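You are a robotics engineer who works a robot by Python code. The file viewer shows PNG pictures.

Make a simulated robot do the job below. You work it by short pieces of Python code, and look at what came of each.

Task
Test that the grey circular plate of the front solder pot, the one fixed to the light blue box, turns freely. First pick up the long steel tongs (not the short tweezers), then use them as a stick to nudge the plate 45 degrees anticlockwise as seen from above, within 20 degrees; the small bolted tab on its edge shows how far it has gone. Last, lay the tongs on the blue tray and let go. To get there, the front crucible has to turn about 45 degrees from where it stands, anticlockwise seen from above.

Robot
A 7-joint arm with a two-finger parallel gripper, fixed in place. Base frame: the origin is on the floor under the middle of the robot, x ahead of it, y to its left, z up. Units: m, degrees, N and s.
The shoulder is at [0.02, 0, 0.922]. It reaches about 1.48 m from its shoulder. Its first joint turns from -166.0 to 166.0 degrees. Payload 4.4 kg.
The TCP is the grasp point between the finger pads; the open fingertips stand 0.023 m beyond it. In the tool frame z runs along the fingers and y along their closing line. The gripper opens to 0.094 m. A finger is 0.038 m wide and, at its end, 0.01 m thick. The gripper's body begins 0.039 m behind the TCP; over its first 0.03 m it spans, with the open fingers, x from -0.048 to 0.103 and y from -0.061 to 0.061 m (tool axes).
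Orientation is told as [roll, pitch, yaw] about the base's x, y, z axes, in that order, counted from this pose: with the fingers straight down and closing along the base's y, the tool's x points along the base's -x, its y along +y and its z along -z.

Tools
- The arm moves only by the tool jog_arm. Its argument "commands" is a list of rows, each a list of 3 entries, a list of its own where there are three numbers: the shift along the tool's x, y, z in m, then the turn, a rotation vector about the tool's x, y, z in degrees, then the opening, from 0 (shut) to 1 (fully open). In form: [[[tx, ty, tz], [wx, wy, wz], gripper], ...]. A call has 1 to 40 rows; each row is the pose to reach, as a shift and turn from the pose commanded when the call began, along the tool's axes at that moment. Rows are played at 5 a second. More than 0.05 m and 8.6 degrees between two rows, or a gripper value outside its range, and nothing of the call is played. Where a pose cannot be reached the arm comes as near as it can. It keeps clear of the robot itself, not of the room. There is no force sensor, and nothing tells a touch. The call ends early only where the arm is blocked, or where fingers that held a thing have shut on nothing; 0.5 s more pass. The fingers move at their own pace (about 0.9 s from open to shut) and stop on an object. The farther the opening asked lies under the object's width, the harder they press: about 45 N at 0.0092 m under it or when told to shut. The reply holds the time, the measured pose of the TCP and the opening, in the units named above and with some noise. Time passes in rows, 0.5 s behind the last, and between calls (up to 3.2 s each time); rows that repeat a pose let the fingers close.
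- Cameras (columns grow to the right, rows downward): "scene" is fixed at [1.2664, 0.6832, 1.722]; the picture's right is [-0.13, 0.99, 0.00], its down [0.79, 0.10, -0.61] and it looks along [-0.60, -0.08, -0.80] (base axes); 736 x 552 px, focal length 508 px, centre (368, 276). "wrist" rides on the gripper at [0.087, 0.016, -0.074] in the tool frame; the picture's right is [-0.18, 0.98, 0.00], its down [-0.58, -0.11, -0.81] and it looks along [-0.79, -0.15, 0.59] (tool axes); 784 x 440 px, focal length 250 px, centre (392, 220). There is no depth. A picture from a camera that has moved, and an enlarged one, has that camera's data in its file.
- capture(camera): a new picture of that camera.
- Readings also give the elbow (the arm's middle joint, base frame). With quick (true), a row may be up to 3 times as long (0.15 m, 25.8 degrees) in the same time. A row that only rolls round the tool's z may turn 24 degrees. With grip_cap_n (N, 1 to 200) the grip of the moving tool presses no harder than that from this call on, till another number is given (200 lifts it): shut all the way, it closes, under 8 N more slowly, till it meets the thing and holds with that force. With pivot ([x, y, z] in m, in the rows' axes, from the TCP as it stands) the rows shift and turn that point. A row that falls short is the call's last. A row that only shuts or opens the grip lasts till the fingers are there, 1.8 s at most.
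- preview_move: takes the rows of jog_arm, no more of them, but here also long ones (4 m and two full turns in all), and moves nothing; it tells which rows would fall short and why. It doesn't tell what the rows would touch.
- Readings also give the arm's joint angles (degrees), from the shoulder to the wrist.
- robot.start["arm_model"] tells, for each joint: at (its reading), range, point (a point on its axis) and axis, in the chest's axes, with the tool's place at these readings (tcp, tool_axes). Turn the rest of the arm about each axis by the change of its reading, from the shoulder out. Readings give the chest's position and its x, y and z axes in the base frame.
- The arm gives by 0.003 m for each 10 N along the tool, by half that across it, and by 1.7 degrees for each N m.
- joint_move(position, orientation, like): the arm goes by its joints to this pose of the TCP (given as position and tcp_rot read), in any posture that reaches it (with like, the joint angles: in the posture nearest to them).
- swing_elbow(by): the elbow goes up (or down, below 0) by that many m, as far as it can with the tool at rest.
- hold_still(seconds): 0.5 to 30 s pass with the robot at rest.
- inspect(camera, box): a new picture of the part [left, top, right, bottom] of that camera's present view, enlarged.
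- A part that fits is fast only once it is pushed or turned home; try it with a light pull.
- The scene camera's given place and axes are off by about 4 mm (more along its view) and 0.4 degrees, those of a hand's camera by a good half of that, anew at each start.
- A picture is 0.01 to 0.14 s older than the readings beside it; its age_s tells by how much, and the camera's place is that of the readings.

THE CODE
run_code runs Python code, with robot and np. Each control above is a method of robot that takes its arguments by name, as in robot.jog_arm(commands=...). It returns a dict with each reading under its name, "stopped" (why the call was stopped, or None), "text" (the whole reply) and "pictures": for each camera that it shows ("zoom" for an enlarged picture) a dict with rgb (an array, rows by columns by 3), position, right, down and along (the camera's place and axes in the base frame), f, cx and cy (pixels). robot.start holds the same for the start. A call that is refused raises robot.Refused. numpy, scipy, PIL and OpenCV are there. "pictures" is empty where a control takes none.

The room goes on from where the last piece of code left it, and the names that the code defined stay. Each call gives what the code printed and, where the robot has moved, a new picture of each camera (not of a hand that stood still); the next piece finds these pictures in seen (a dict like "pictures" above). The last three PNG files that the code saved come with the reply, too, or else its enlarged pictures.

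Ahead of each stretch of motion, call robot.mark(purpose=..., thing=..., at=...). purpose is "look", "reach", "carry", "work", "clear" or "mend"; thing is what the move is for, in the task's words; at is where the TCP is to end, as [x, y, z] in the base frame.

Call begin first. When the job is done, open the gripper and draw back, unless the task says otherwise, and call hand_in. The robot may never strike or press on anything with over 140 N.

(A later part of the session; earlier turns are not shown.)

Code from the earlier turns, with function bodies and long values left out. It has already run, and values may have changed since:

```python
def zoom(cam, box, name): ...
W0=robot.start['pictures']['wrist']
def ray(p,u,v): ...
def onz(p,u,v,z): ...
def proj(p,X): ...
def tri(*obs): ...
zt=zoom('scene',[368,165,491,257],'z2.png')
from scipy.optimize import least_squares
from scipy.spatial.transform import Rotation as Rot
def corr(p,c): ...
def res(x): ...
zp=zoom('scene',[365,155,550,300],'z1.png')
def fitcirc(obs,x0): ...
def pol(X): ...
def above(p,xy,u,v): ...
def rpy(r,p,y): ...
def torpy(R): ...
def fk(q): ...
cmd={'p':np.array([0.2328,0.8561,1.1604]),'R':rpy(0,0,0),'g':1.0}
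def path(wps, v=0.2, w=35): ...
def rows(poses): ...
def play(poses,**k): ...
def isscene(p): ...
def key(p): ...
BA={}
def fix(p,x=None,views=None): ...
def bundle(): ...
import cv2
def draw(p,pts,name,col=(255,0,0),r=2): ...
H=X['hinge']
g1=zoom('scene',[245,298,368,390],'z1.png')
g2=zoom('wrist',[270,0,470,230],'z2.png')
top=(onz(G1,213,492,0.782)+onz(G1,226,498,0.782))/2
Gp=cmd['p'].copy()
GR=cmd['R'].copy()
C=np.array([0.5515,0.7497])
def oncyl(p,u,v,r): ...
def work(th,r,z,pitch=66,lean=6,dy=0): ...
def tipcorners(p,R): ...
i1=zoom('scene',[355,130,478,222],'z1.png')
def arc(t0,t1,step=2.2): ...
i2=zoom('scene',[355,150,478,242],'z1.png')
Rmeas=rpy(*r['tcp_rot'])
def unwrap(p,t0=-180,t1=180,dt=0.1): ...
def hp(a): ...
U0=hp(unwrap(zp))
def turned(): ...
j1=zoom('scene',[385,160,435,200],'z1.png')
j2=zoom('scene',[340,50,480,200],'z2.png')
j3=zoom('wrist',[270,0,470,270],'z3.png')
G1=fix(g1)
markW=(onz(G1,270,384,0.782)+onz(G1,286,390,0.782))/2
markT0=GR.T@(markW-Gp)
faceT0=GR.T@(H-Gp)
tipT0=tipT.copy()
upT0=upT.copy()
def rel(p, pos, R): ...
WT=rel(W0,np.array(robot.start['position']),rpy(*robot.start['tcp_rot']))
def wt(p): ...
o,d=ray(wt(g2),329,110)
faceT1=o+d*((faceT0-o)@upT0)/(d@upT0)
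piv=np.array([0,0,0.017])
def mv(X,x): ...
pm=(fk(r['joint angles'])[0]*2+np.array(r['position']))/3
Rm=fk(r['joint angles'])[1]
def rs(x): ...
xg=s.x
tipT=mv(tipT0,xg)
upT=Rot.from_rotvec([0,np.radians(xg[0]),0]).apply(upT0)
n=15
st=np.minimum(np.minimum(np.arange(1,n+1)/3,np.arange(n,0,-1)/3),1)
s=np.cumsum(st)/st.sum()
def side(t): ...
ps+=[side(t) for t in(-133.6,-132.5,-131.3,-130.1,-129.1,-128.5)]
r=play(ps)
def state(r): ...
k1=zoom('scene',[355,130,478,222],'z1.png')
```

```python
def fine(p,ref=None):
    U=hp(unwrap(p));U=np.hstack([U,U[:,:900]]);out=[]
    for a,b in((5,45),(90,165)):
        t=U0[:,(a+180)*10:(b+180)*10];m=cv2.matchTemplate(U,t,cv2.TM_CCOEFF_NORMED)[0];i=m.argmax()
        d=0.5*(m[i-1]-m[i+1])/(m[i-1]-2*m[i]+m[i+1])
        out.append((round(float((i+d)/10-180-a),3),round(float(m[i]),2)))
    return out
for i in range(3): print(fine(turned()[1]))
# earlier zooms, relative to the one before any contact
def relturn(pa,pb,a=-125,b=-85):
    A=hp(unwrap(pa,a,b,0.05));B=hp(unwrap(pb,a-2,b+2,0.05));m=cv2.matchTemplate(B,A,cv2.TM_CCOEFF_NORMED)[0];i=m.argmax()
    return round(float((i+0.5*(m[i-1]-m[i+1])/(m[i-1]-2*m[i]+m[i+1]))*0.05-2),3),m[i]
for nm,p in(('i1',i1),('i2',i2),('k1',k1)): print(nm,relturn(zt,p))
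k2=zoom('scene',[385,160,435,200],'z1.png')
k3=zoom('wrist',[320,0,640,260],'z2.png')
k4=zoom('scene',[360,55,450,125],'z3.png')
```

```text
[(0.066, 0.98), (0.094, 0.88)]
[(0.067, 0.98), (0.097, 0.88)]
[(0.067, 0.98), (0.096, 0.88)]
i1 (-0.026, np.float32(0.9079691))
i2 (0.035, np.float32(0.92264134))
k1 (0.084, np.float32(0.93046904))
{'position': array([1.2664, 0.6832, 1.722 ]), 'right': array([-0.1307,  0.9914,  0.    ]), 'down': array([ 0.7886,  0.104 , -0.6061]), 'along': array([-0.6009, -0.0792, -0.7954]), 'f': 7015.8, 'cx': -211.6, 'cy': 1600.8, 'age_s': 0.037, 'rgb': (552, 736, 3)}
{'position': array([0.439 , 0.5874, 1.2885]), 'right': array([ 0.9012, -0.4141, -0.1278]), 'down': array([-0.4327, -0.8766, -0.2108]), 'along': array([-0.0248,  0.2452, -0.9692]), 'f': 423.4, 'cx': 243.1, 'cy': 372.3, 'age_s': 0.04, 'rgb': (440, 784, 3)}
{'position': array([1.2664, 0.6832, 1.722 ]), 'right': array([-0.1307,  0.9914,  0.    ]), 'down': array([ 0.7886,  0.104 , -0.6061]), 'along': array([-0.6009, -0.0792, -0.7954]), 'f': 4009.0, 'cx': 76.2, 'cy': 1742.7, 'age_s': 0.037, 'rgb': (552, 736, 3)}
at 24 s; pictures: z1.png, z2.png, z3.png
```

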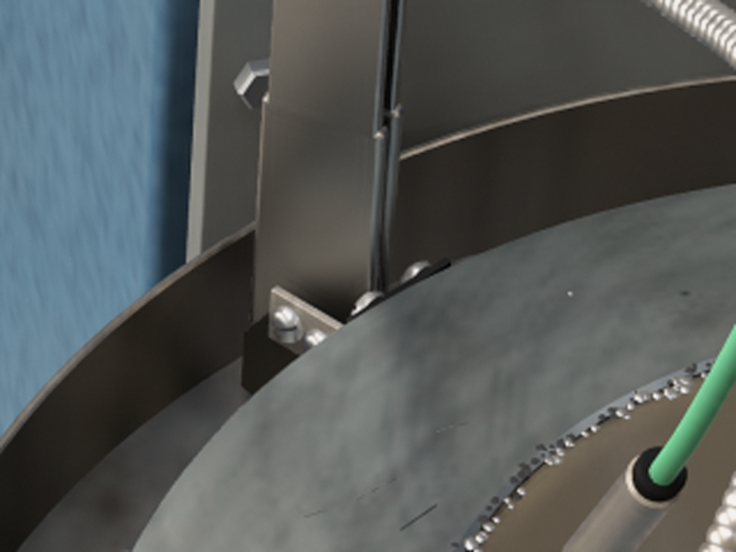

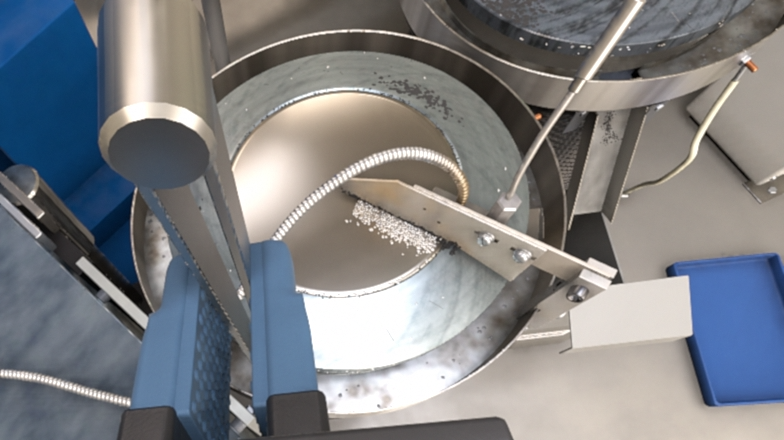

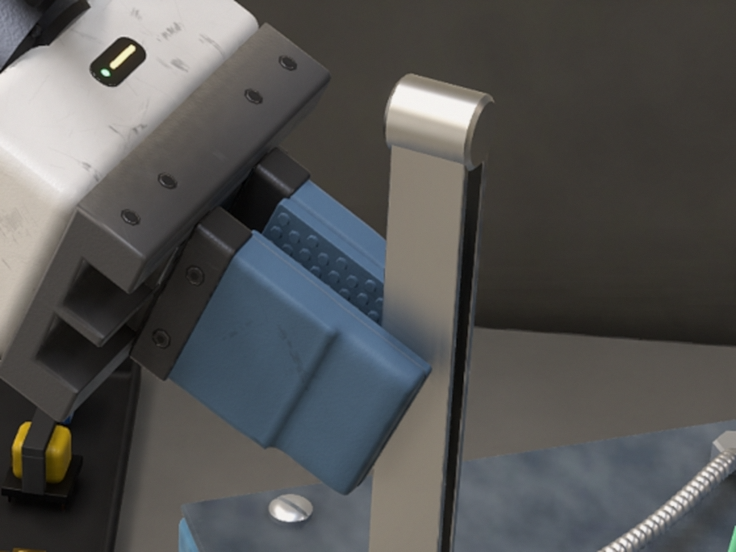

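```python
def side(t): return work(t,0.1467,0.9902,pitch=65.6,lean=4.5,dy=max(-85,-72-(t+128.5)))
ps=[side(t) for t in(-128,-127.2,-126.3,-125.5,-125)]
robot.mark(purpose='work',thing='grey circular plate of the front solder pot, nudged anticlockwise with the tongs',at=side(-82)[0].round(3).tolist())
r=play(ps);state(r);print(fine(turned()[1]))
k2=zoom('scene',[380,160,435,205],'z1.png')
k4=zoom('scene',[360,55,450,125],'z2.png')
```

```text
t: 25.9
position: [0.4453, 0.6157, 1.1804]
tcp_rot: [3.4, 65.5, -107.1]
width: 0.0119
joint angles: [-51.6, -37.5, 67.0, 84.4, 83.8, 16.0, 87.4]
elbow: [0.019, 0.0019, 1.4597]
joints allow a turn about the tool's z of: [130.0, -290.0]
chest position: [0.0011, -0.0, 0.9231]
chest axes: [[1.0, 0.0, 0.0001], [0.0, 1.0, 0.0], [-0.0001, 0.0, 1.0]]
cmd [0.4467 0.6152 1.1791] [  10.8   65.2 -100.7] fk [0.446  0.6156 1.1784] stopped None
rot err tool [ 1.55 -0.22  2.7 ] tip (0.1504, -129.1, array([0.4567, 0.6329, 0.9889])) turned [(np.float64(1.1), 0.97), (np.float64(1.1), 0.86)]
[(1.058, 0.97), (1.101, 0.86)]
{'position': array([1.2664, 0.6832, 1.722 ]), 'right': array([-0.1307,  0.9914,  0.    ]), 'down': array([ 0.7886,  0.104 , -0.6061]), 'along': array([-0.6009, -0.0792, -0.7954]), 'f': 6236.3, 'cx': -116.5, 'cy': 1422.9, 'age_s': 0.034, 'rgb': (552, 736, 3)}
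{'position': array([1.2664, 0.6832, 1.722 ]), 'right': array([-0.1307,  0.9914,  0.    ]), 'down': array([ 0.7886,  0.104 , -0.6061]), 'along': array([-0.6009, -0.0792, -0.7954]), 'f': 4009.0, 'cx': 76.2, 'cy': 1742.7, 'age_s': 0.034, 'rgb': (552, 736, 3)}
at 26 s; pictures: scene, wrist, z1.png, z2.png
```

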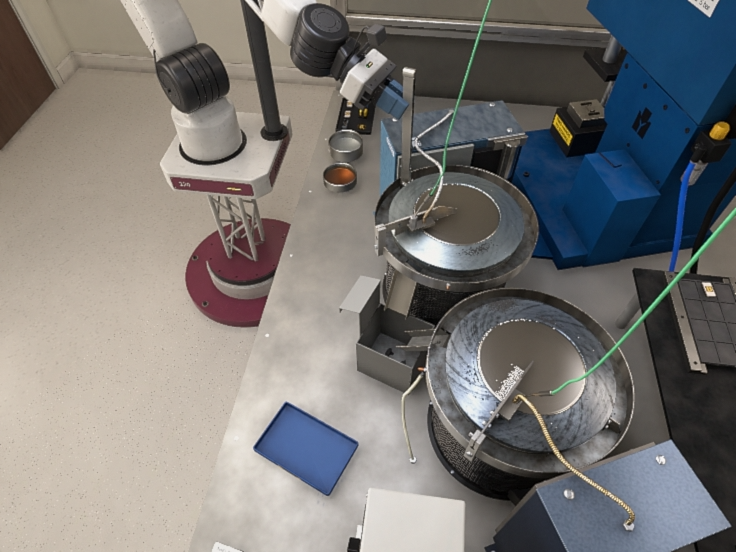

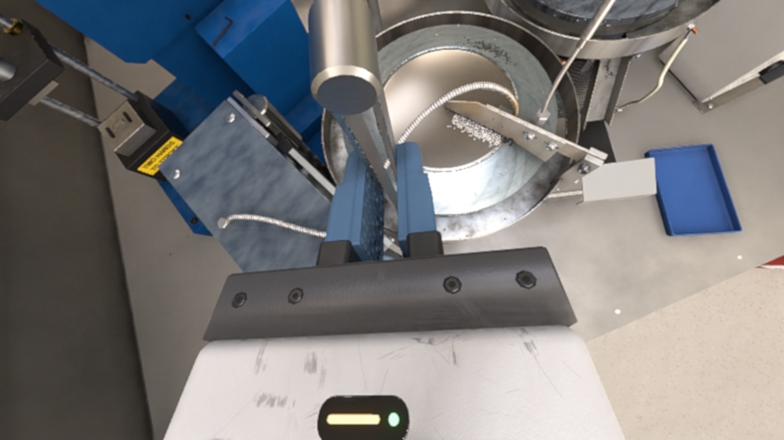

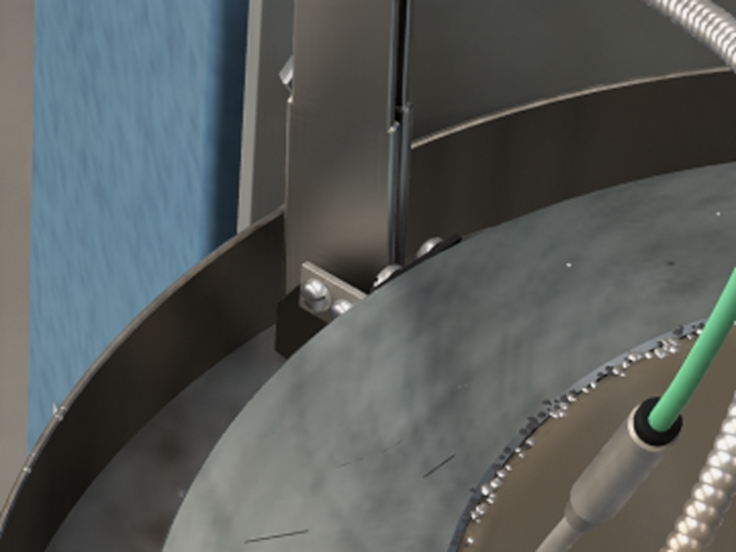

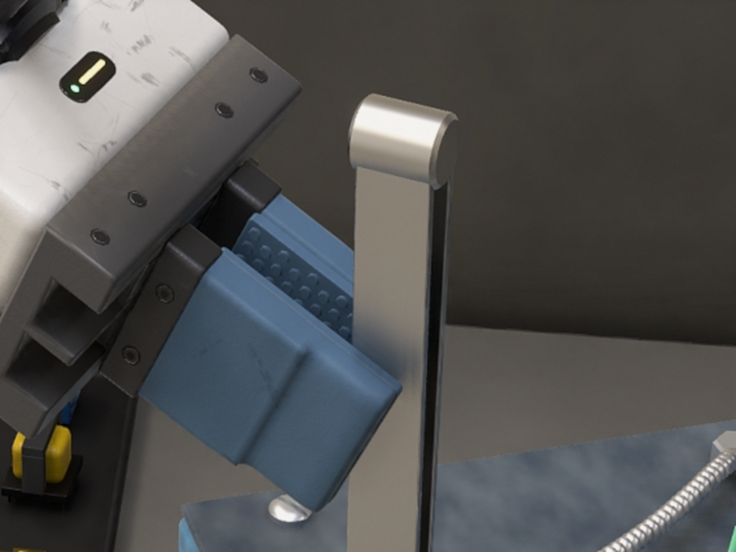

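```python
def orbit(d,step=1.3):
    n=int(np.ceil(abs(d)/step))+2
    st=np.minimum(np.minimum(np.arange(1,n+1)/3,np.arange(n,0,-1)/3),1);s=np.cumsum(st)/st.sum()*d
    c=np.r_[C,0];out=[]
    for a in s:
        Z=Rot.from_euler('z',a,degrees=True).as_matrix();out.append((c+Z@(cmd['p']-c),Z@cmd['R'],0.0))
    return out
r=play(orbit(12));state(r)
k2=zoom('scene',[370,165,425,210],'z1.png')
k4=zoom('scene',[340,60,430,130],'z2.png')
```

```text
t: 28.7
position: [0.4759, 0.5954, 1.18]
tcp_rot: [5.4, 64.9, -93.1]
width: 0.0155
joint angles: [-45.5, -35.9, 67.8, 81.6, 80.0, 32.3, 82.5]
elbow: [0.0368, 0.0158, 1.456]
joints allow a turn about the tool's z of: [110.0, -270.0]
chest position: [0.0012, -0.0, 0.9231]
chest axes: [[1.0, 0.0, 0.0001], [0.0, 1.0, 0.0], [-0.0001, 0.0, 1.0]]
cmd [0.4769 0.5963 1.1791] [ 10.8  65.2 -88.7] fk [0.4753 0.5963 1.1782] stopped None
rot err tool [ 1.42 -0.56  1.77] tip (0.1513, -116.1, array([0.4849, 0.6139, 0.9887])) turned [(np.float64(3.3), 0.97), (np.float64(3.5), 0.86)]
{'position': array([1.2664, 0.6832, 1.722 ]), 'right': array([-0.1307,  0.9914,  0.    ]), 'down': array([ 0.7886,  0.104 , -0.6061]), 'along': array([-0.6009, -0.0792, -0.7954]), 'f': 6236.3, 'cx': 6.1, 'cy': 1361.6, 'age_s': 0.028, 'rgb': (552, 736, 3)}
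{'position': array([1.2664, 0.6832, 1.722 ]), 'right': array([-0.1307,  0.9914,  0.    ]), 'down': array([ 0.7886,  0.104 , -0.6061]), 'along': array([-0.6009, -0.0792, -0.7954]), 'f': 4009.0, 'cx': 233.9, 'cy': 1703.3, 'age_s': 0.028, 'rgb': (552, 736, 3)}
at 29 s; pictures: scene, wrist, z1.png, z2.png
```

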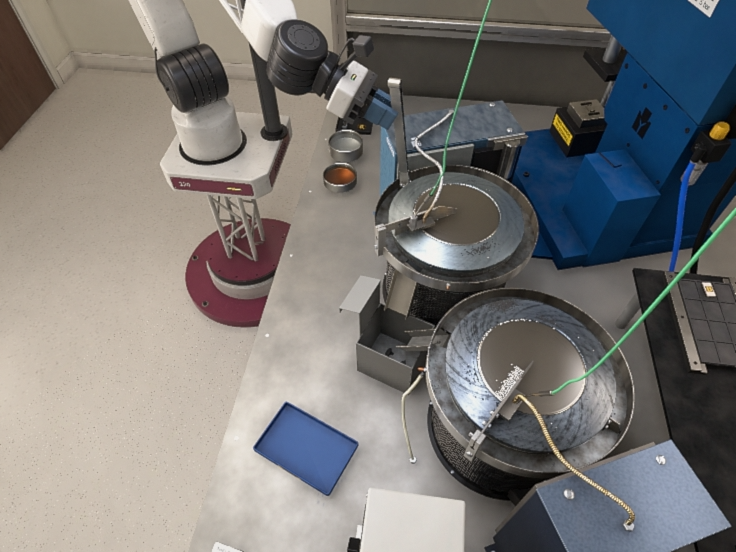

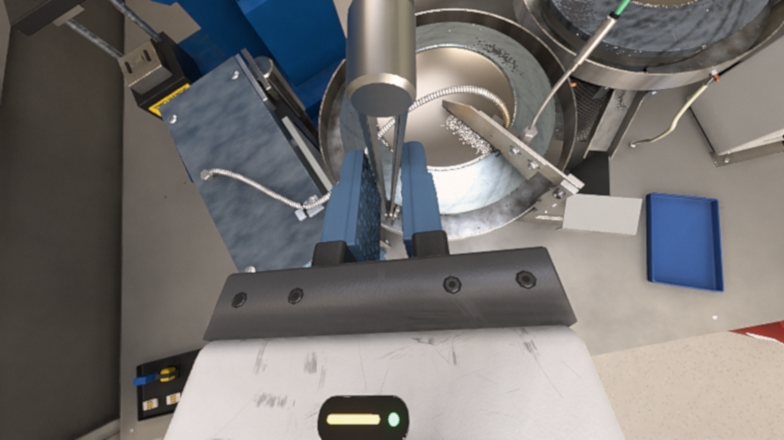

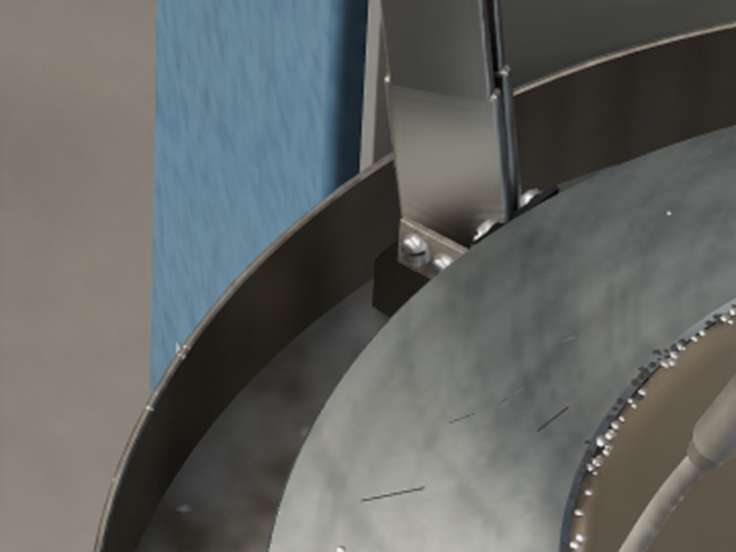

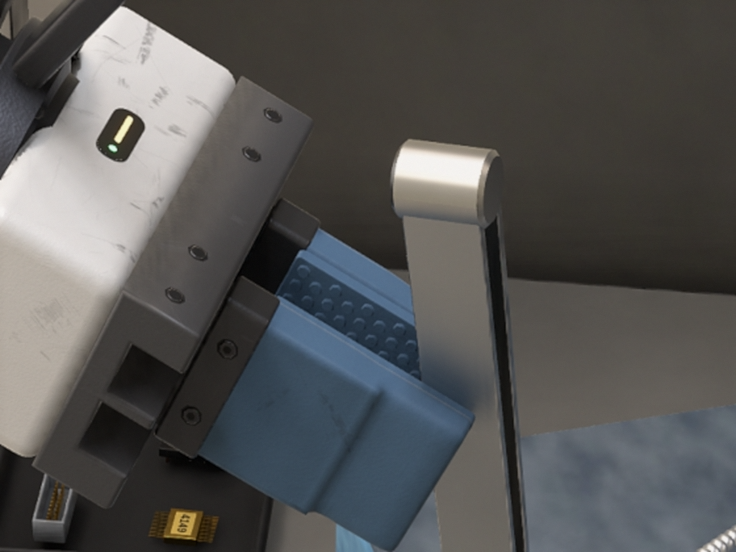

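```python
m1=zoom('wrist',[290,20,480,270],'z1.png')
pm,Rm,_=fk(r['joint angles'])
tipw=np.r_[C+0.1455*np.array([np.cos(np.radians(-129.8)),np.sin(np.radians(-129.8))]),0.992]
print(Rm.T@(tipw-pm),tipT)
m2=zoom('scene',[330,65,470,200],'z2.png')
```

```text
{'position': array([0.4829, 0.5639, 1.2891]), 'right': array([ 0.9681, -0.2152, -0.1285]), 'down': array([-0.2369, -0.953 , -0.189 ]), 'along': array([-0.0818,  0.2135, -0.9735]), 'f': 440.4, 'cx': 404.3, 'cy': 352.0, 'age_s': 0.031, 'rgb': (440, 784, 3)}
[-0.1514189  -0.02993751  0.11350752] [-0.1640103  -0.00051535  0.09713243]
{'position': array([1.2664, 0.6832, 1.722 ]), 'right': array([-0.1307,  0.9914,  0.    ]), 'down': array([ 0.7886,  0.104 , -0.6061]), 'along': array([-0.6009, -0.0792, -0.7954]), 'f': 2078.8, 'cx': 237.2, 'cy': 862.8, 'age_s': 0.028, 'rgb': (552, 736, 3)}
at 29 s; pictures: z1.png, z2.png
```

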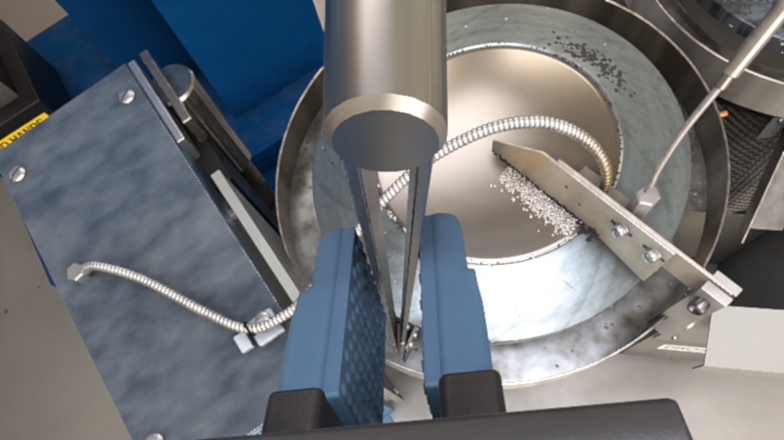

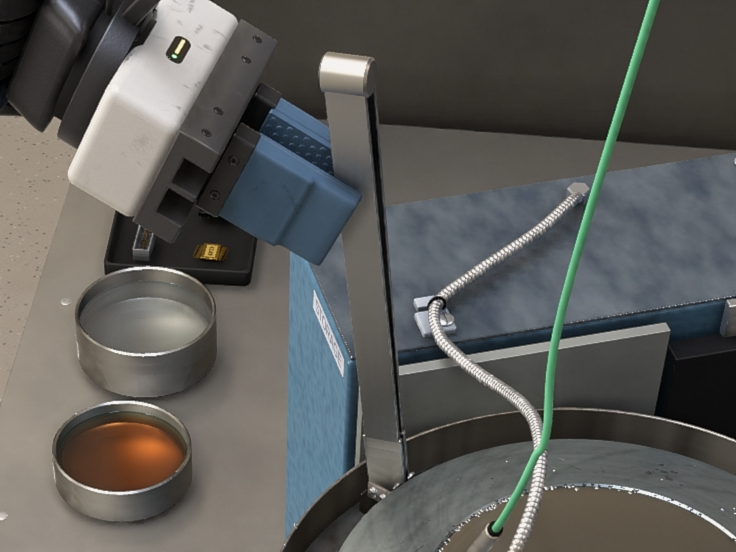

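```python
tipT=np.array([-0.154,-0.0005,0.114])
rel_=work(-130.6,0.1467,0.992,pitch=62,lean=2,dy=-66)
print(rel_[0]-cmd['p'])
robot.mark(purpose='mend',thing='long steel tongs: take the load off the slipped grip',at=rel_[0].round(3).tolist())
r=play(path([rel_],v=0.04));state(r)
m1=zoom('wrist',[270,0,470,270],'z1.png')
m2=zoom('scene',[340,55,480,200],'z2.png')
```

```text
[-0.03485268  0.01657856  0.00225206]
t: 30.5
position: [0.4414, 0.6125, 1.1795]
tcp_rot: [4.7, 61.8, -102.6]
width: 0.0113
joint angles: [-51.2, -34.0, 61.2, 87.6, 75.4, 19.0, 92.6]
elbow: [0.0245, 0.0059, 1.482]
joints allow a turn about the tool's z of: [110.0, -290.0]
chest position: [0.0012, -0.0, 0.9231]
chest axes: [[1.0, -0.0001, 0.0], [0.0001, 1.0, 0.0], [0.0, 0.0, 1.0]]
cmd [0.4421 0.6129 1.1814] [   4.3   61.9 -102.8] fk [0.4413 0.6131 1.1798] stopped None
rot err tool [-0.18 -0.13 -0.22] tip (0.147, -130.5, array([0.4561, 0.6379, 0.9904])) turned [(np.float64(3.4), 0.97), (np.float64(3.6), 0.84)]
{'position': array([0.4459, 0.5851, 1.292 ]), 'right': array([ 0.9217, -0.3673, -0.1244]), 'down': array([-0.3825, -0.9138, -0.1365]), 'along': array([-0.0636,  0.1734, -0.9828]), 'f': 407.7, 'cx': 427.9, 'cy': 358.5, 'age_s': 0.045, 'rgb': (440, 784, 3)}
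{'position': array([1.2664, 0.6832, 1.722 ]), 'right': array([-0.1307,  0.9914,  0.    ]), 'down': array([ 0.7886,  0.104 , -0.6061]), 'along': array([-0.6009, -0.0792, -0.7954]), 'f': 1935.4, 'cx': 208.1, 'cy': 841.3, 'age_s': 0.042, 'rgb': (552, 736, 3)}
at 30 s; pictures: scene, wrist, z1.png, z2.png
```

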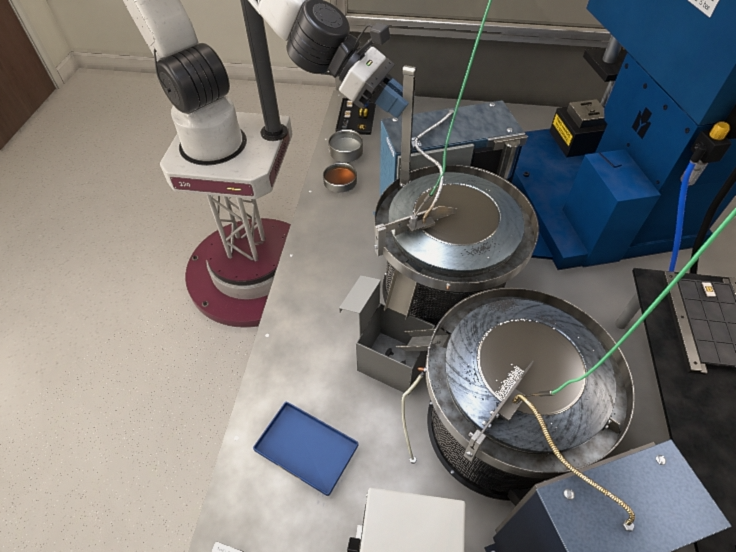

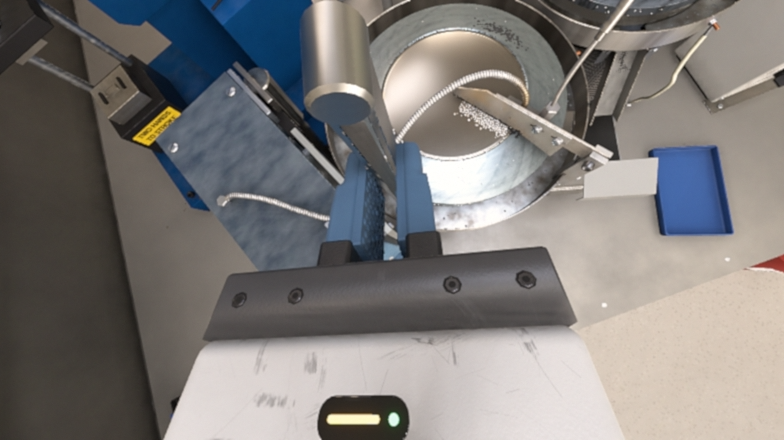

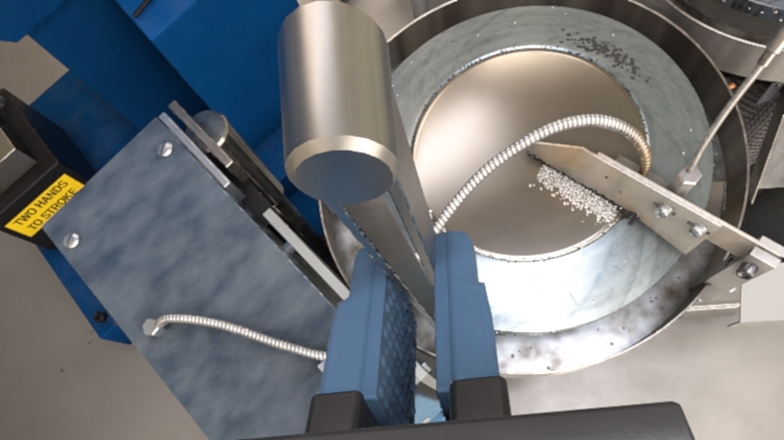

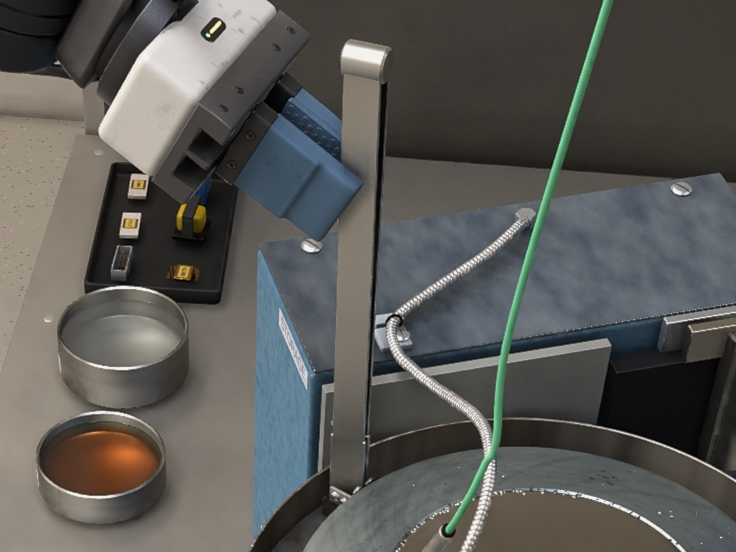

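```python
m3=zoom('scene',[380,160,435,205],'z1.png')
pm,Rm,_=fk(r['joint angles'])
hcT0=faceT0-0.0095*upT0
def rs(x):
    return np.r_[(proj(wt(m1),mv(faceT1,x))-[342,171])/4,(proj(fix(m2),pm+Rm@mv(hcT0,x))-[366,61])/2,(proj(fix(m2),pm+Rm@mv(markT0+[0,0.004,0],x))-[331,432])/2]
s=least_squares(rs,[10,0,0]);print(s.x,s.fun.round(1));xg=s.x
tipT=mv(tipT0,xg);upT=Rot.from_rotvec([0,np.radians(xg[0]),0]).apply(upT0);print(tipT,upT,'TCP above centre line',-tipT@upT,pol(pm+Rm@tipT))
tilt=15+xg[0]
Rd=rpy(0,-tilt,-15);D=np.array([0.585,0.455,0.773-tipT@upT])
ps=path([(cmd['p']+[0,0,0.03],cmd['R'],0),(cmd['p']+[0.006,-0.012,0.058],Rot.from_euler('z',3,degrees=True).as_matrix()@cmd['R'],0),([0.49,0.525,1.225],rpy(2,53,-76),0),([0.545,0.46,1.09],rpy(0,17,-38),0),([0.58,0.453,0.92],rpy(0,-22,-18),0),(D+[0,0,0.025],Rd,0)],v=0.14,w=28)
print(D,len(ps),robot.preview_move(commands=rows(ps))['text'])
for p,R,g in ps: print(p.round(3),pol(p+R@tipT),pol(p-R[:,2]*0.177))
```

```text
{'position': array([1.2664, 0.6832, 1.722 ]), 'right': array([-0.1307,  0.9914,  0.    ]), 'down': array([ 0.7886,  0.104 , -0.6061]), 'along': array([-0.6009, -0.0792, -0.7954]), 'f': 6236.3, 'cx': -116.5, 'cy': 1422.9, 'age_s': 0.042, 'rgb': (552, 736, 3)}
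[1.53570570e+01 3.41531014e-03 6.47780563e-03] [ 0.5 -1.6 -2.5  0.4 -0.2  0.9]
[-0.15392349 -0.00051535  0.11725493] [-5.05387171e-01 -3.46944695e-18 -8.62892698e-01] TCP above centre line 0.02338746388185353 (0.1443, -130.9, array([0.457 , 0.6407, 0.9889]))
[0.585      0.455      0.79638746] 30 every row is in reach
[0.442 0.614 1.191] (0.1437, -131.3, array([0.4566, 0.6418, 0.9998])) (0.3256, -119.0, array([0.3938, 0.4649, 1.2737]))
[0.442 0.613 1.209] (0.1439, -131.2, array([0.4568, 0.6414, 1.0183])) (0.3258, -118.9, array([0.3942, 0.4644, 1.2923]))
[0.447 0.604 1.235] (0.1484, -127.9, array([0.4604, 0.6325, 1.0444])) (0.3309, -116.2, array([0.4052, 0.4528, 1.3182]))
[0.454 0.589 1.251] (0.1581, -123.0, array([0.4655, 0.6171, 1.0599])) (0.3383, -112.2, array([0.4236, 0.4365, 1.3354]))
[0.463 0.573 1.255] (0.1719, -117.9, array([0.471 , 0.5979, 1.0633])) (0.3457, -107.9, array([0.4455, 0.4206, 1.3429]))
[0.472 0.557 1.25 ] (0.189, -113.2, array([0.4771, 0.5759, 1.0578])) (0.353, -103.5, array([0.4693, 0.4065, 1.3433]))
[0.481 0.541 1.24 ] (0.2083, -108.9, array([0.4842, 0.5526, 1.0466])) (0.3594, -99.3, array([0.4933, 0.3951, 1.3388]))
[0.489 0.526 1.226] (0.2284, -105.0, array([0.4924, 0.5291, 1.0329])) (0.3644, -95.6, array([0.516 , 0.387 , 1.3322]))
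[0.497 0.513 1.213] (0.2479, -101.6, array([0.5017, 0.5069, 1.0194])) (0.3675, -92.4, array([0.536 , 0.3826, 1.3254]))
[0.504 0.502 1.199] (0.2663, -98.5, array([0.5121, 0.4864, 1.0067])) (0.3684, -89.8, array([0.5529, 0.3813, 1.3191]))
[0.511 0.493 1.186] (0.2835, -95.6, array([0.5239, 0.4676, 0.9948])) (0.3674, -87.6, array([0.5666, 0.3826, 1.3129]))
[0.517 0.485 1.173] (0.2995, -92.8, array([0.537 , 0.4506, 0.9835])) (0.3644, -85.9, array([0.5774, 0.3862, 1.3068]))
[0.522 0.478 1.159] (0.3143, -90.0, array([0.5514, 0.4354, 0.9729])) (0.3597, -84.6, array([0.5851, 0.3916, 1.3003]))
[0.527 0.473 1.145] (0.3279, -87.3, array([0.5671, 0.4222, 0.963 ])) (0.3535, -83.7, array([0.59  , 0.3983, 1.2934]))
[0.532 0.468 1.131] (0.3405, -84.5, array([0.5841, 0.4108, 0.9537])) (0.3461, -83.3, array([0.5922, 0.406 , 1.2856]))
[0.537 0.464 1.116] (0.3521, -81.7, array([0.6024, 0.4013, 0.9451])) (0.3378, -83.2, array([0.5917, 0.4143, 1.2767]))
[0.542 0.461 1.1  ] (0.3628, -78.8, array([0.6217, 0.3937, 0.9372])) (0.3288, -83.5, array([0.5887, 0.423 , 1.2663]))
[0.547 0.459 1.083] (0.3729, -76.0, array([0.642 , 0.388 , 0.9301])) (0.3197, -84.3, array([0.5833, 0.4316, 1.254 ]))
[0.552 0.457 1.065] (0.3821, -73.1, array([0.6627, 0.3841, 0.9237])) (0.3107, -85.5, array([0.576 , 0.4399, 1.2394]))
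[0.557 0.456 1.046] (0.3903, -70.3, array([0.6829, 0.3822, 0.9178])) (0.3024, -87.0, array([0.5672, 0.4477, 1.2221]))
[0.563 0.454 1.025] (0.3972, -67.8, array([0.7018, 0.382 , 0.9119])) (0.2951, -88.8, array([0.5574, 0.4546, 1.202 ]))
[0.567 0.454 1.004] (0.4026, -65.5, array([0.7187, 0.3834, 0.9055])) (0.2891, -90.8, array([0.5473, 0.4606, 1.1792]))
[0.572 0.453 0.981] (0.4065, -63.4, array([0.7332, 0.3861, 0.8977])) (0.2845, -92.8, array([0.5375, 0.4656, 1.1539]))
[0.576 0.453 0.957] (0.4089, -61.8, array([0.745 , 0.3895, 0.888 ])) (0.2812, -94.7, array([0.5283, 0.4695, 1.1265]))
[0.579 0.453 0.932] (0.41, -60.4, array([0.7541, 0.3932, 0.8755])) (0.279, -96.5, array([0.5201, 0.4724, 1.0975]))
[0.581 0.453 0.905] (0.4103, -59.4, array([0.7606, 0.3967, 0.8598])) (0.2778, -97.9, array([0.5134, 0.4746, 1.0673]))
[0.583 0.454 0.878] (0.41, -58.6, array([0.765 , 0.3997, 0.8409])) (0.2771, -99.1, array([0.5078, 0.4761, 1.0366]))
[0.584 0.454 0.85 ] (0.4093, -58.1, array([0.7681, 0.4024, 0.82  ])) (0.2768, -100.1, array([0.503 , 0.4772, 1.0055]))
[0.585 0.455 0.831] (0.4088, -57.7, array([0.7697, 0.404 , 0.8054])) (0.2767, -100.7, array([0.5   , 0.4778, 0.9846]))
[0.585 0.455 0.821] (0.4085, -57.6, array([0.7704, 0.4048, 0.798 ])) (0.2767, -101.0, array([0.4986, 0.4782, 0.9741]))
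at 30 s; pictures: scene, wrist, z1.png
```

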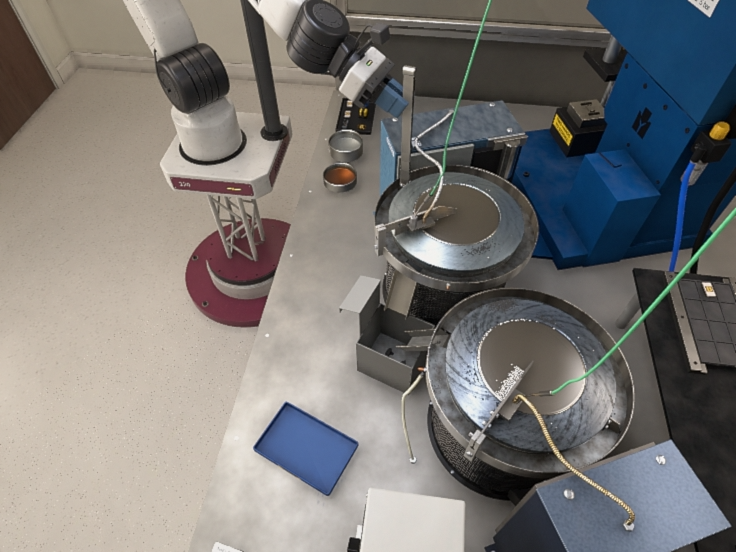

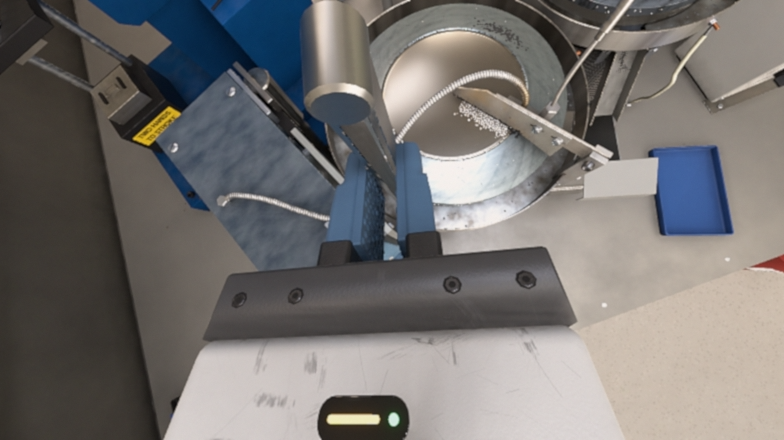

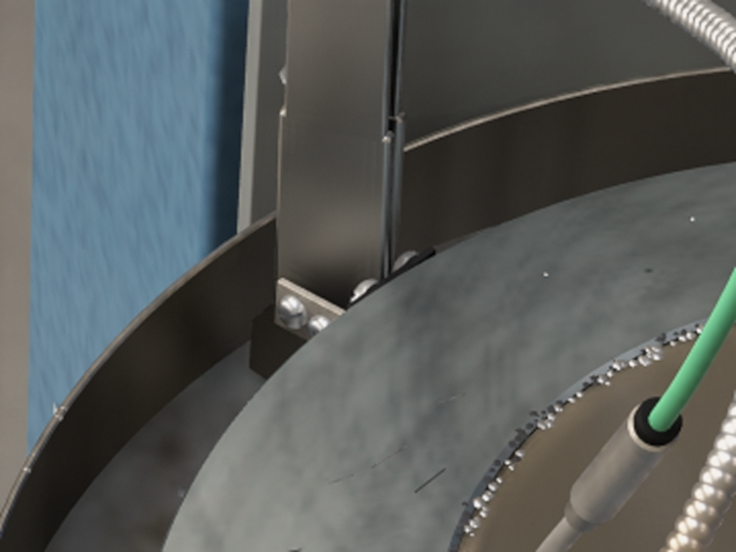

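```python
ps=path([(cmd['p']+[0,-0.002,0.03],cmd['R'],0),(cmd['p']+[0.005,-0.014,0.052],Rot.from_euler('z',3,degrees=True).as_matrix()@cmd['R'],0),([0.49,0.53,1.22],rpy(2,53,-74),0),([0.545,0.468,1.09],rpy(0,17,-36),0),([0.58,0.455,0.92],rpy(0,-22,-18),0),(D+[0,0,0.025],Rd,0)],v=0.14,w=28)
print([pol(p+R@tipT) for p,R,g in ps[:7]])
robot.mark(purpose='mend',thing='long steel tongs: set down on the bench to grip them nearer the tip',at=D.round(3).tolist())
r=play(ps)
n1=zoom('wrist',[270,0,470,270],'z1.png')
n2=zoom('scene',[255,220,385,360],'z2.png')
pm,Rm,_=fk(r['joint angles']);print(proj(fix(n2),np.array(tipcorners(pm,Rm))))
```

```text
[(0.1441, -131.2, array([0.4566, 0.6413, 0.9999])), (0.1452, -130.7, array([0.4567, 0.6396, 1.0183])), (0.1521, -126.8, array([0.4604, 0.6279, 1.0425])), (0.1626, -122.1, array([0.4652, 0.6119, 1.0558])), (0.1752, -117.6, array([0.4703, 0.5944, 1.0584])), (0.1896, -113.4, array([0.4762, 0.5757, 1.0531])), (0.2052, -109.5, array([0.483 , 0.5563, 1.0427]))]
t: 36.9
position: [0.5851, 0.4559, 0.8206]
tcp_rot: [0.1, -30.1, -15.2]
width: 0.0113
joint angles: [-44.9, -18.1, 75.2, 78.4, -45.5, 37.4, 95.3]
elbow: [0.1645, 0.1445, 1.3861]
joints allow a turn about the tool's z of: [80.0, -290.0]
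chest position: [0.0012, -0.0, 0.9231]
chest axes: [[1.0, 0.0, 0.0], [0.0, 1.0, 0.0], [0.0, 0.0, 1.0]]
cmd [0.585  0.455  0.8214] [  0.  -30.4 -15. ] fk [0.5859 0.4557 0.822 ] stopped None
{'position': array([0.4818, 0.4994, 0.8411]), 'right': array([0.4091, 0.9075, 0.0958]), 'down': array([ 0.0654, -0.1339,  0.9889]), 'along': array([ 0.9101, -0.3983, -0.1142]), 'f': 407.7, 'cx': 427.9, 'cy': 358.5, 'age_s': 0.049, 'rgb': (440, 784, 3)}
{'position': array([1.2664, 0.6832, 1.722 ]), 'right': array([-0.1307,  0.9914,  0.    ]), 'down': array([ 0.7886,  0.104 , -0.6061]), 'along': array([-0.6009, -0.0792, -0.7954]), 'f': 2004.5, 'cx': 557.3, 'cy': 220.8, 'age_s': 0.046, 'rgb': (552, 736, 3)}
[[178.79275924 507.95648279]
 [190.99633683 512.67778671]
 [173.20573114 490.96844361]
 [185.56595602 495.7245361 ]]
at 37 s; pictures: scene, wrist, z1.png, z2.png
```

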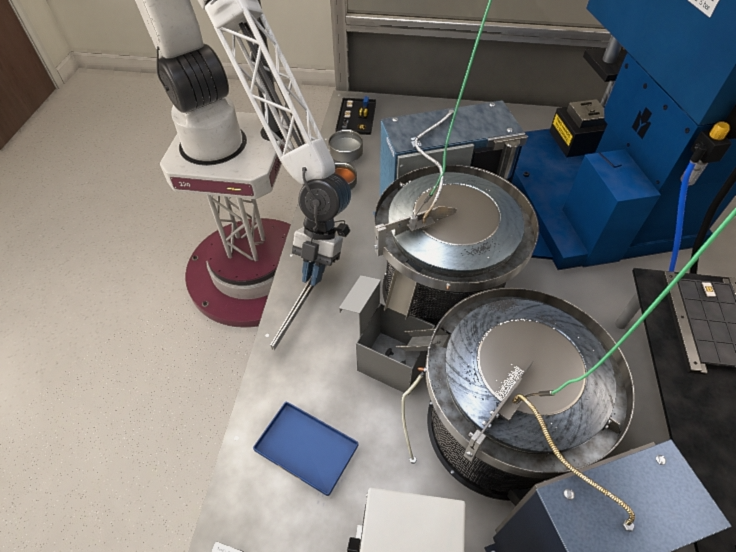

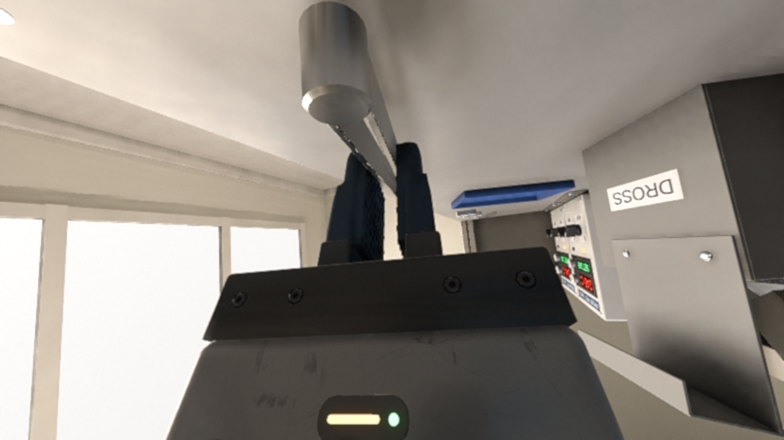

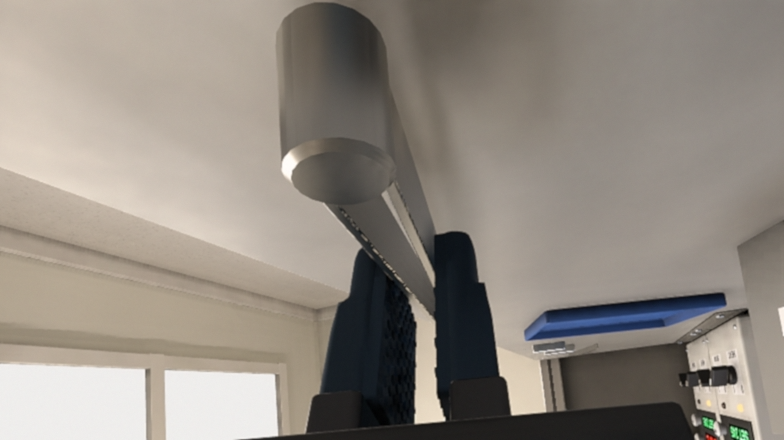

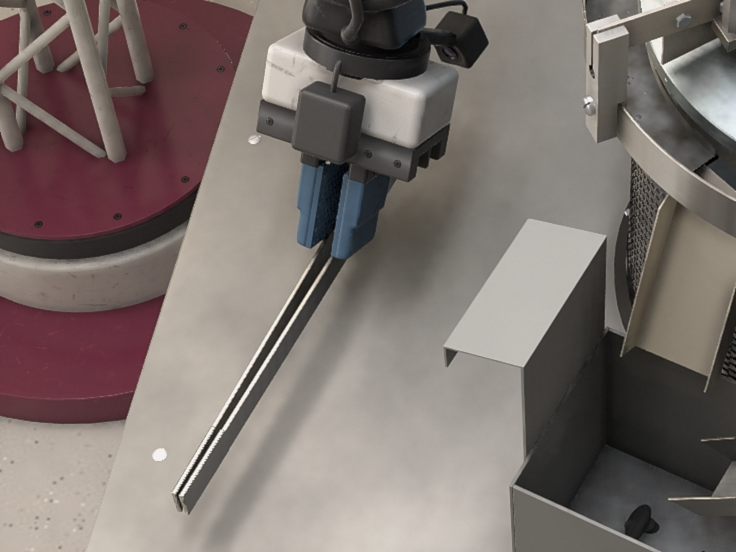

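```python
u2=np.array([np.cos(np.radians(-15)),np.sin(np.radians(-15)),0]);tipW=D+Rd@tipT
G2=tipW-u2*0.108;G2[2]=0.7882;R2=rpy(0,0,-15);print(tipW,G2)
ps=path([(D,Rd,0)],v=0.04)+[(D,Rd,g) for g in(0.17,0.26,0.36)]
r=play(ps)
robot.mark(purpose='mend',thing='long steel tongs: new grip nearer the tip',at=G2.round(3).tolist())
r=play(path([(D+u2*0.025+[0,0,0.001],rpy(0,-21,-15),0.66),(G2,R2,0.66)],v=0.08,w=28))
n1=zoom('wrist',[250,0,550,270],'z1.png')
n2=zoom('scene',[245,270,368,375],'z2.png')
```

```text
[0.77040029 0.40478861 0.773     ] [0.6660803  0.43274107 0.7882    ]
t: 39.4
position: [0.5851, 0.4553, 0.7967]
tcp_rot: [0.3, -30.5, -15.3]
width: 0.034
joint angles: [-45.0, -17.4, 77.1, 77.4, -47.7, 36.3, 97.9]
elbow: [0.1725, 0.1529, 1.3725]
joints allow a turn about the tool's z of: [80.0, -290.0]
chest position: [0.0012, -0.0, 0.9231]
chest axes: [[1.0, 0.0, 0.0], [0.0, 1.0, 0.0], [0.0, 0.0, 1.0]]
cmd [0.585  0.455  0.7964] [ -0.  -30.4 -15. ] fk [0.585  0.4555 0.7966] stopped None
t: 41.4
position: [0.6656, 0.4337, 0.7885]
tcp_rot: [0.2, -0.2, -15.0]
width: 0.062
joint angles: [-33.9, -0.8, 60.9, 76.5, -0.1, 43.0, 49.0]
elbow: [0.2823, 0.1749, 1.3845]
joints allow a turn about the tool's z of: [120.0, -220.0]
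chest position: [0.0012, -0.0, 0.9231]
chest axes: [[1.0, 0.0, 0.0], [0.0, 1.0, 0.0], [0.0, 0.0, 1.0]]
cmd [0.6661 0.4327 0.7882] [  0.   0. -15.] fk [0.6661 0.4339 0.7893] stopped None
{'position': array([0.5853, 0.4706, 0.862 ]), 'right': array([0.4331, 0.9014, 0.0043]), 'down': array([ 0.5285, -0.2578,  0.8089]), 'along': array([ 0.7302, -0.3481, -0.588 ]), 'f': 407.7, 'cx': 379.0, 'cy': 358.5, 'age_s': 0.024, 'rgb': (440, 784, 3)}
{'position': array([1.2664, 0.6832, 1.722 ]), 'right': array([-0.1307,  0.9914,  0.    ]), 'down': array([ 0.7886,  0.104 , -0.6061]), 'along': array([-0.6009, -0.0792, -0.7954]), 'f': 2672.7, 'cx': 691.3, 'cy': 31.5, 'age_s': 0.021, 'rgb': (552, 736, 3)}
at 41 s; pictures: scene, wrist, z1.png, z2.png
```

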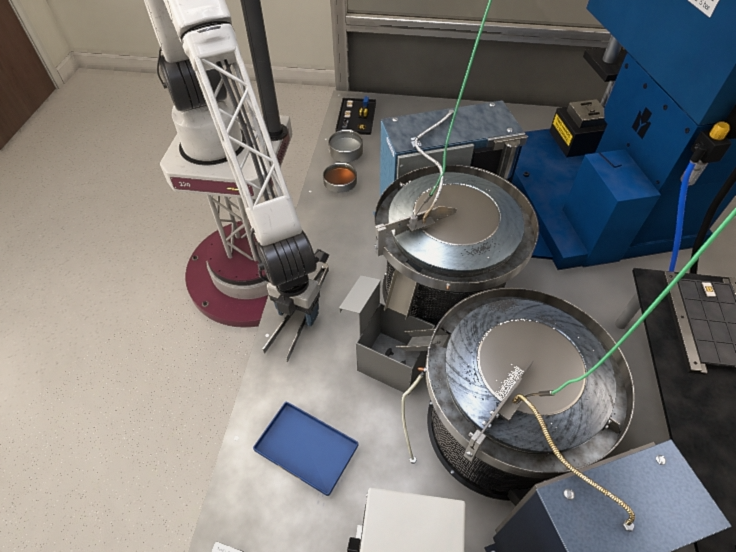

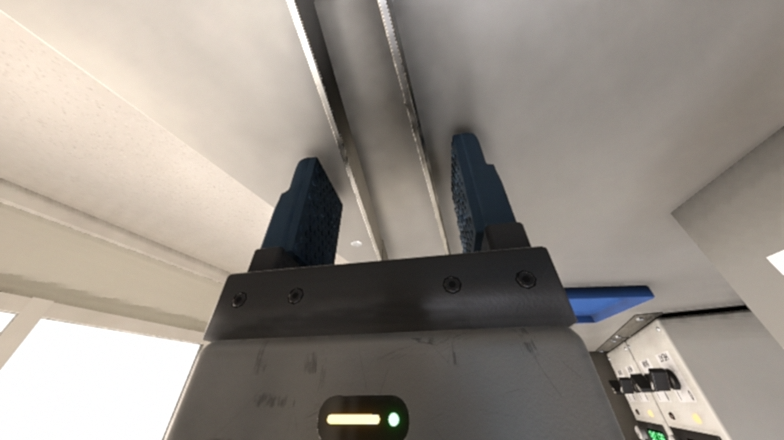

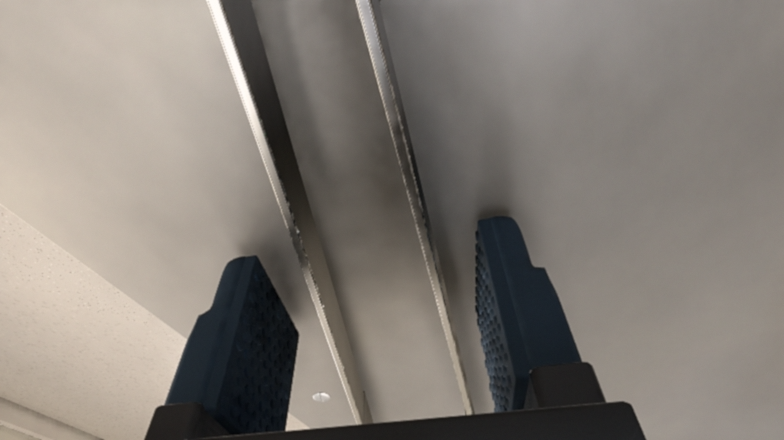

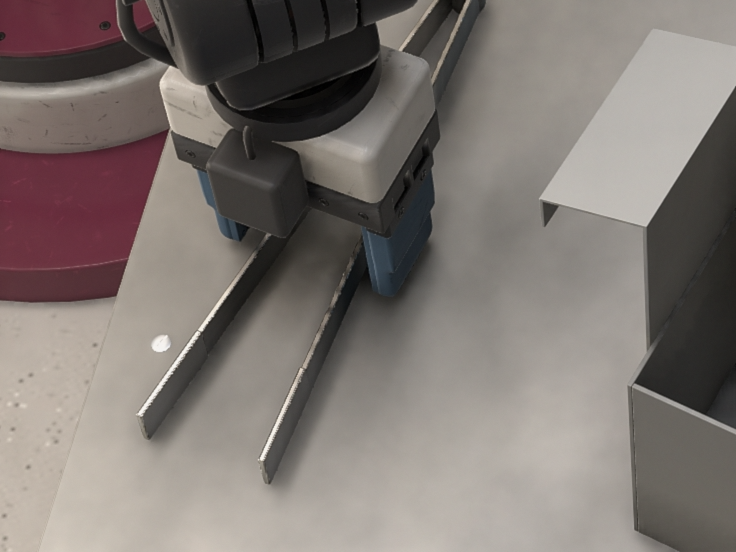

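```python
r=play([(G2,R2,0.0)])
n1=zoom('wrist',[270,0,470,270],'z1.png')
n2=zoom('scene',[245,270,368,375],'z2.png')
print(proj(fix(n2),tipW+[0,0,0.009]),proj(fix(n2),tipW-[0,0,0.009]))
```

```text
t: 43.4
position: [0.6657, 0.4342, 0.7891]
tcp_rot: [0.0, 0.1, -15.1]
width: 0.0093
joint angles: [-33.9, -0.6, 60.8, 76.5, 0.1, 43.4, 48.9]
elbow: [0.2776, 0.1761, 1.3884]
joints allow a turn about the tool's z of: [120.0, -220.0]
chest position: [0.0012, -0.0, 0.9231]
chest axes: [[1.0, 0.0, 0.0], [0.0, 1.0, 0.0], [0.0, 0.0, 1.0]]
cmd [0.6661 0.4327 0.7882] [  0.   0. -15.] fk [0.6651 0.4338 0.788 ] stopped None
{'position': array([0.5866, 0.4722, 0.8619]), 'right': array([ 4.330e-01,  9.014e-01, -7.000e-04]), 'down': array([ 0.5345, -0.2561,  0.8054]), 'along': array([ 0.7258, -0.3492, -0.5928]), 'f': 407.7, 'cx': 427.9, 'cy': 358.5, 'age_s': 0.037, 'rgb': (440, 784, 3)}
{'position': array([1.2664, 0.6832, 1.722 ]), 'right': array([-0.1307,  0.9914,  0.    ]), 'down': array([ 0.7886,  0.104 , -0.6061]), 'along': array([-0.6009, -0.0792, -0.7954]), 'f': 2672.7, 'cx': 691.3, 'cy': 31.5, 'age_s': 0.034, 'rgb': (552, 736, 3)}
[196.74427104 424.3505484 ] [203.5996623  446.26833994]
at 43 s; pictures: scene, wrist, z1.png, z2.png
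```

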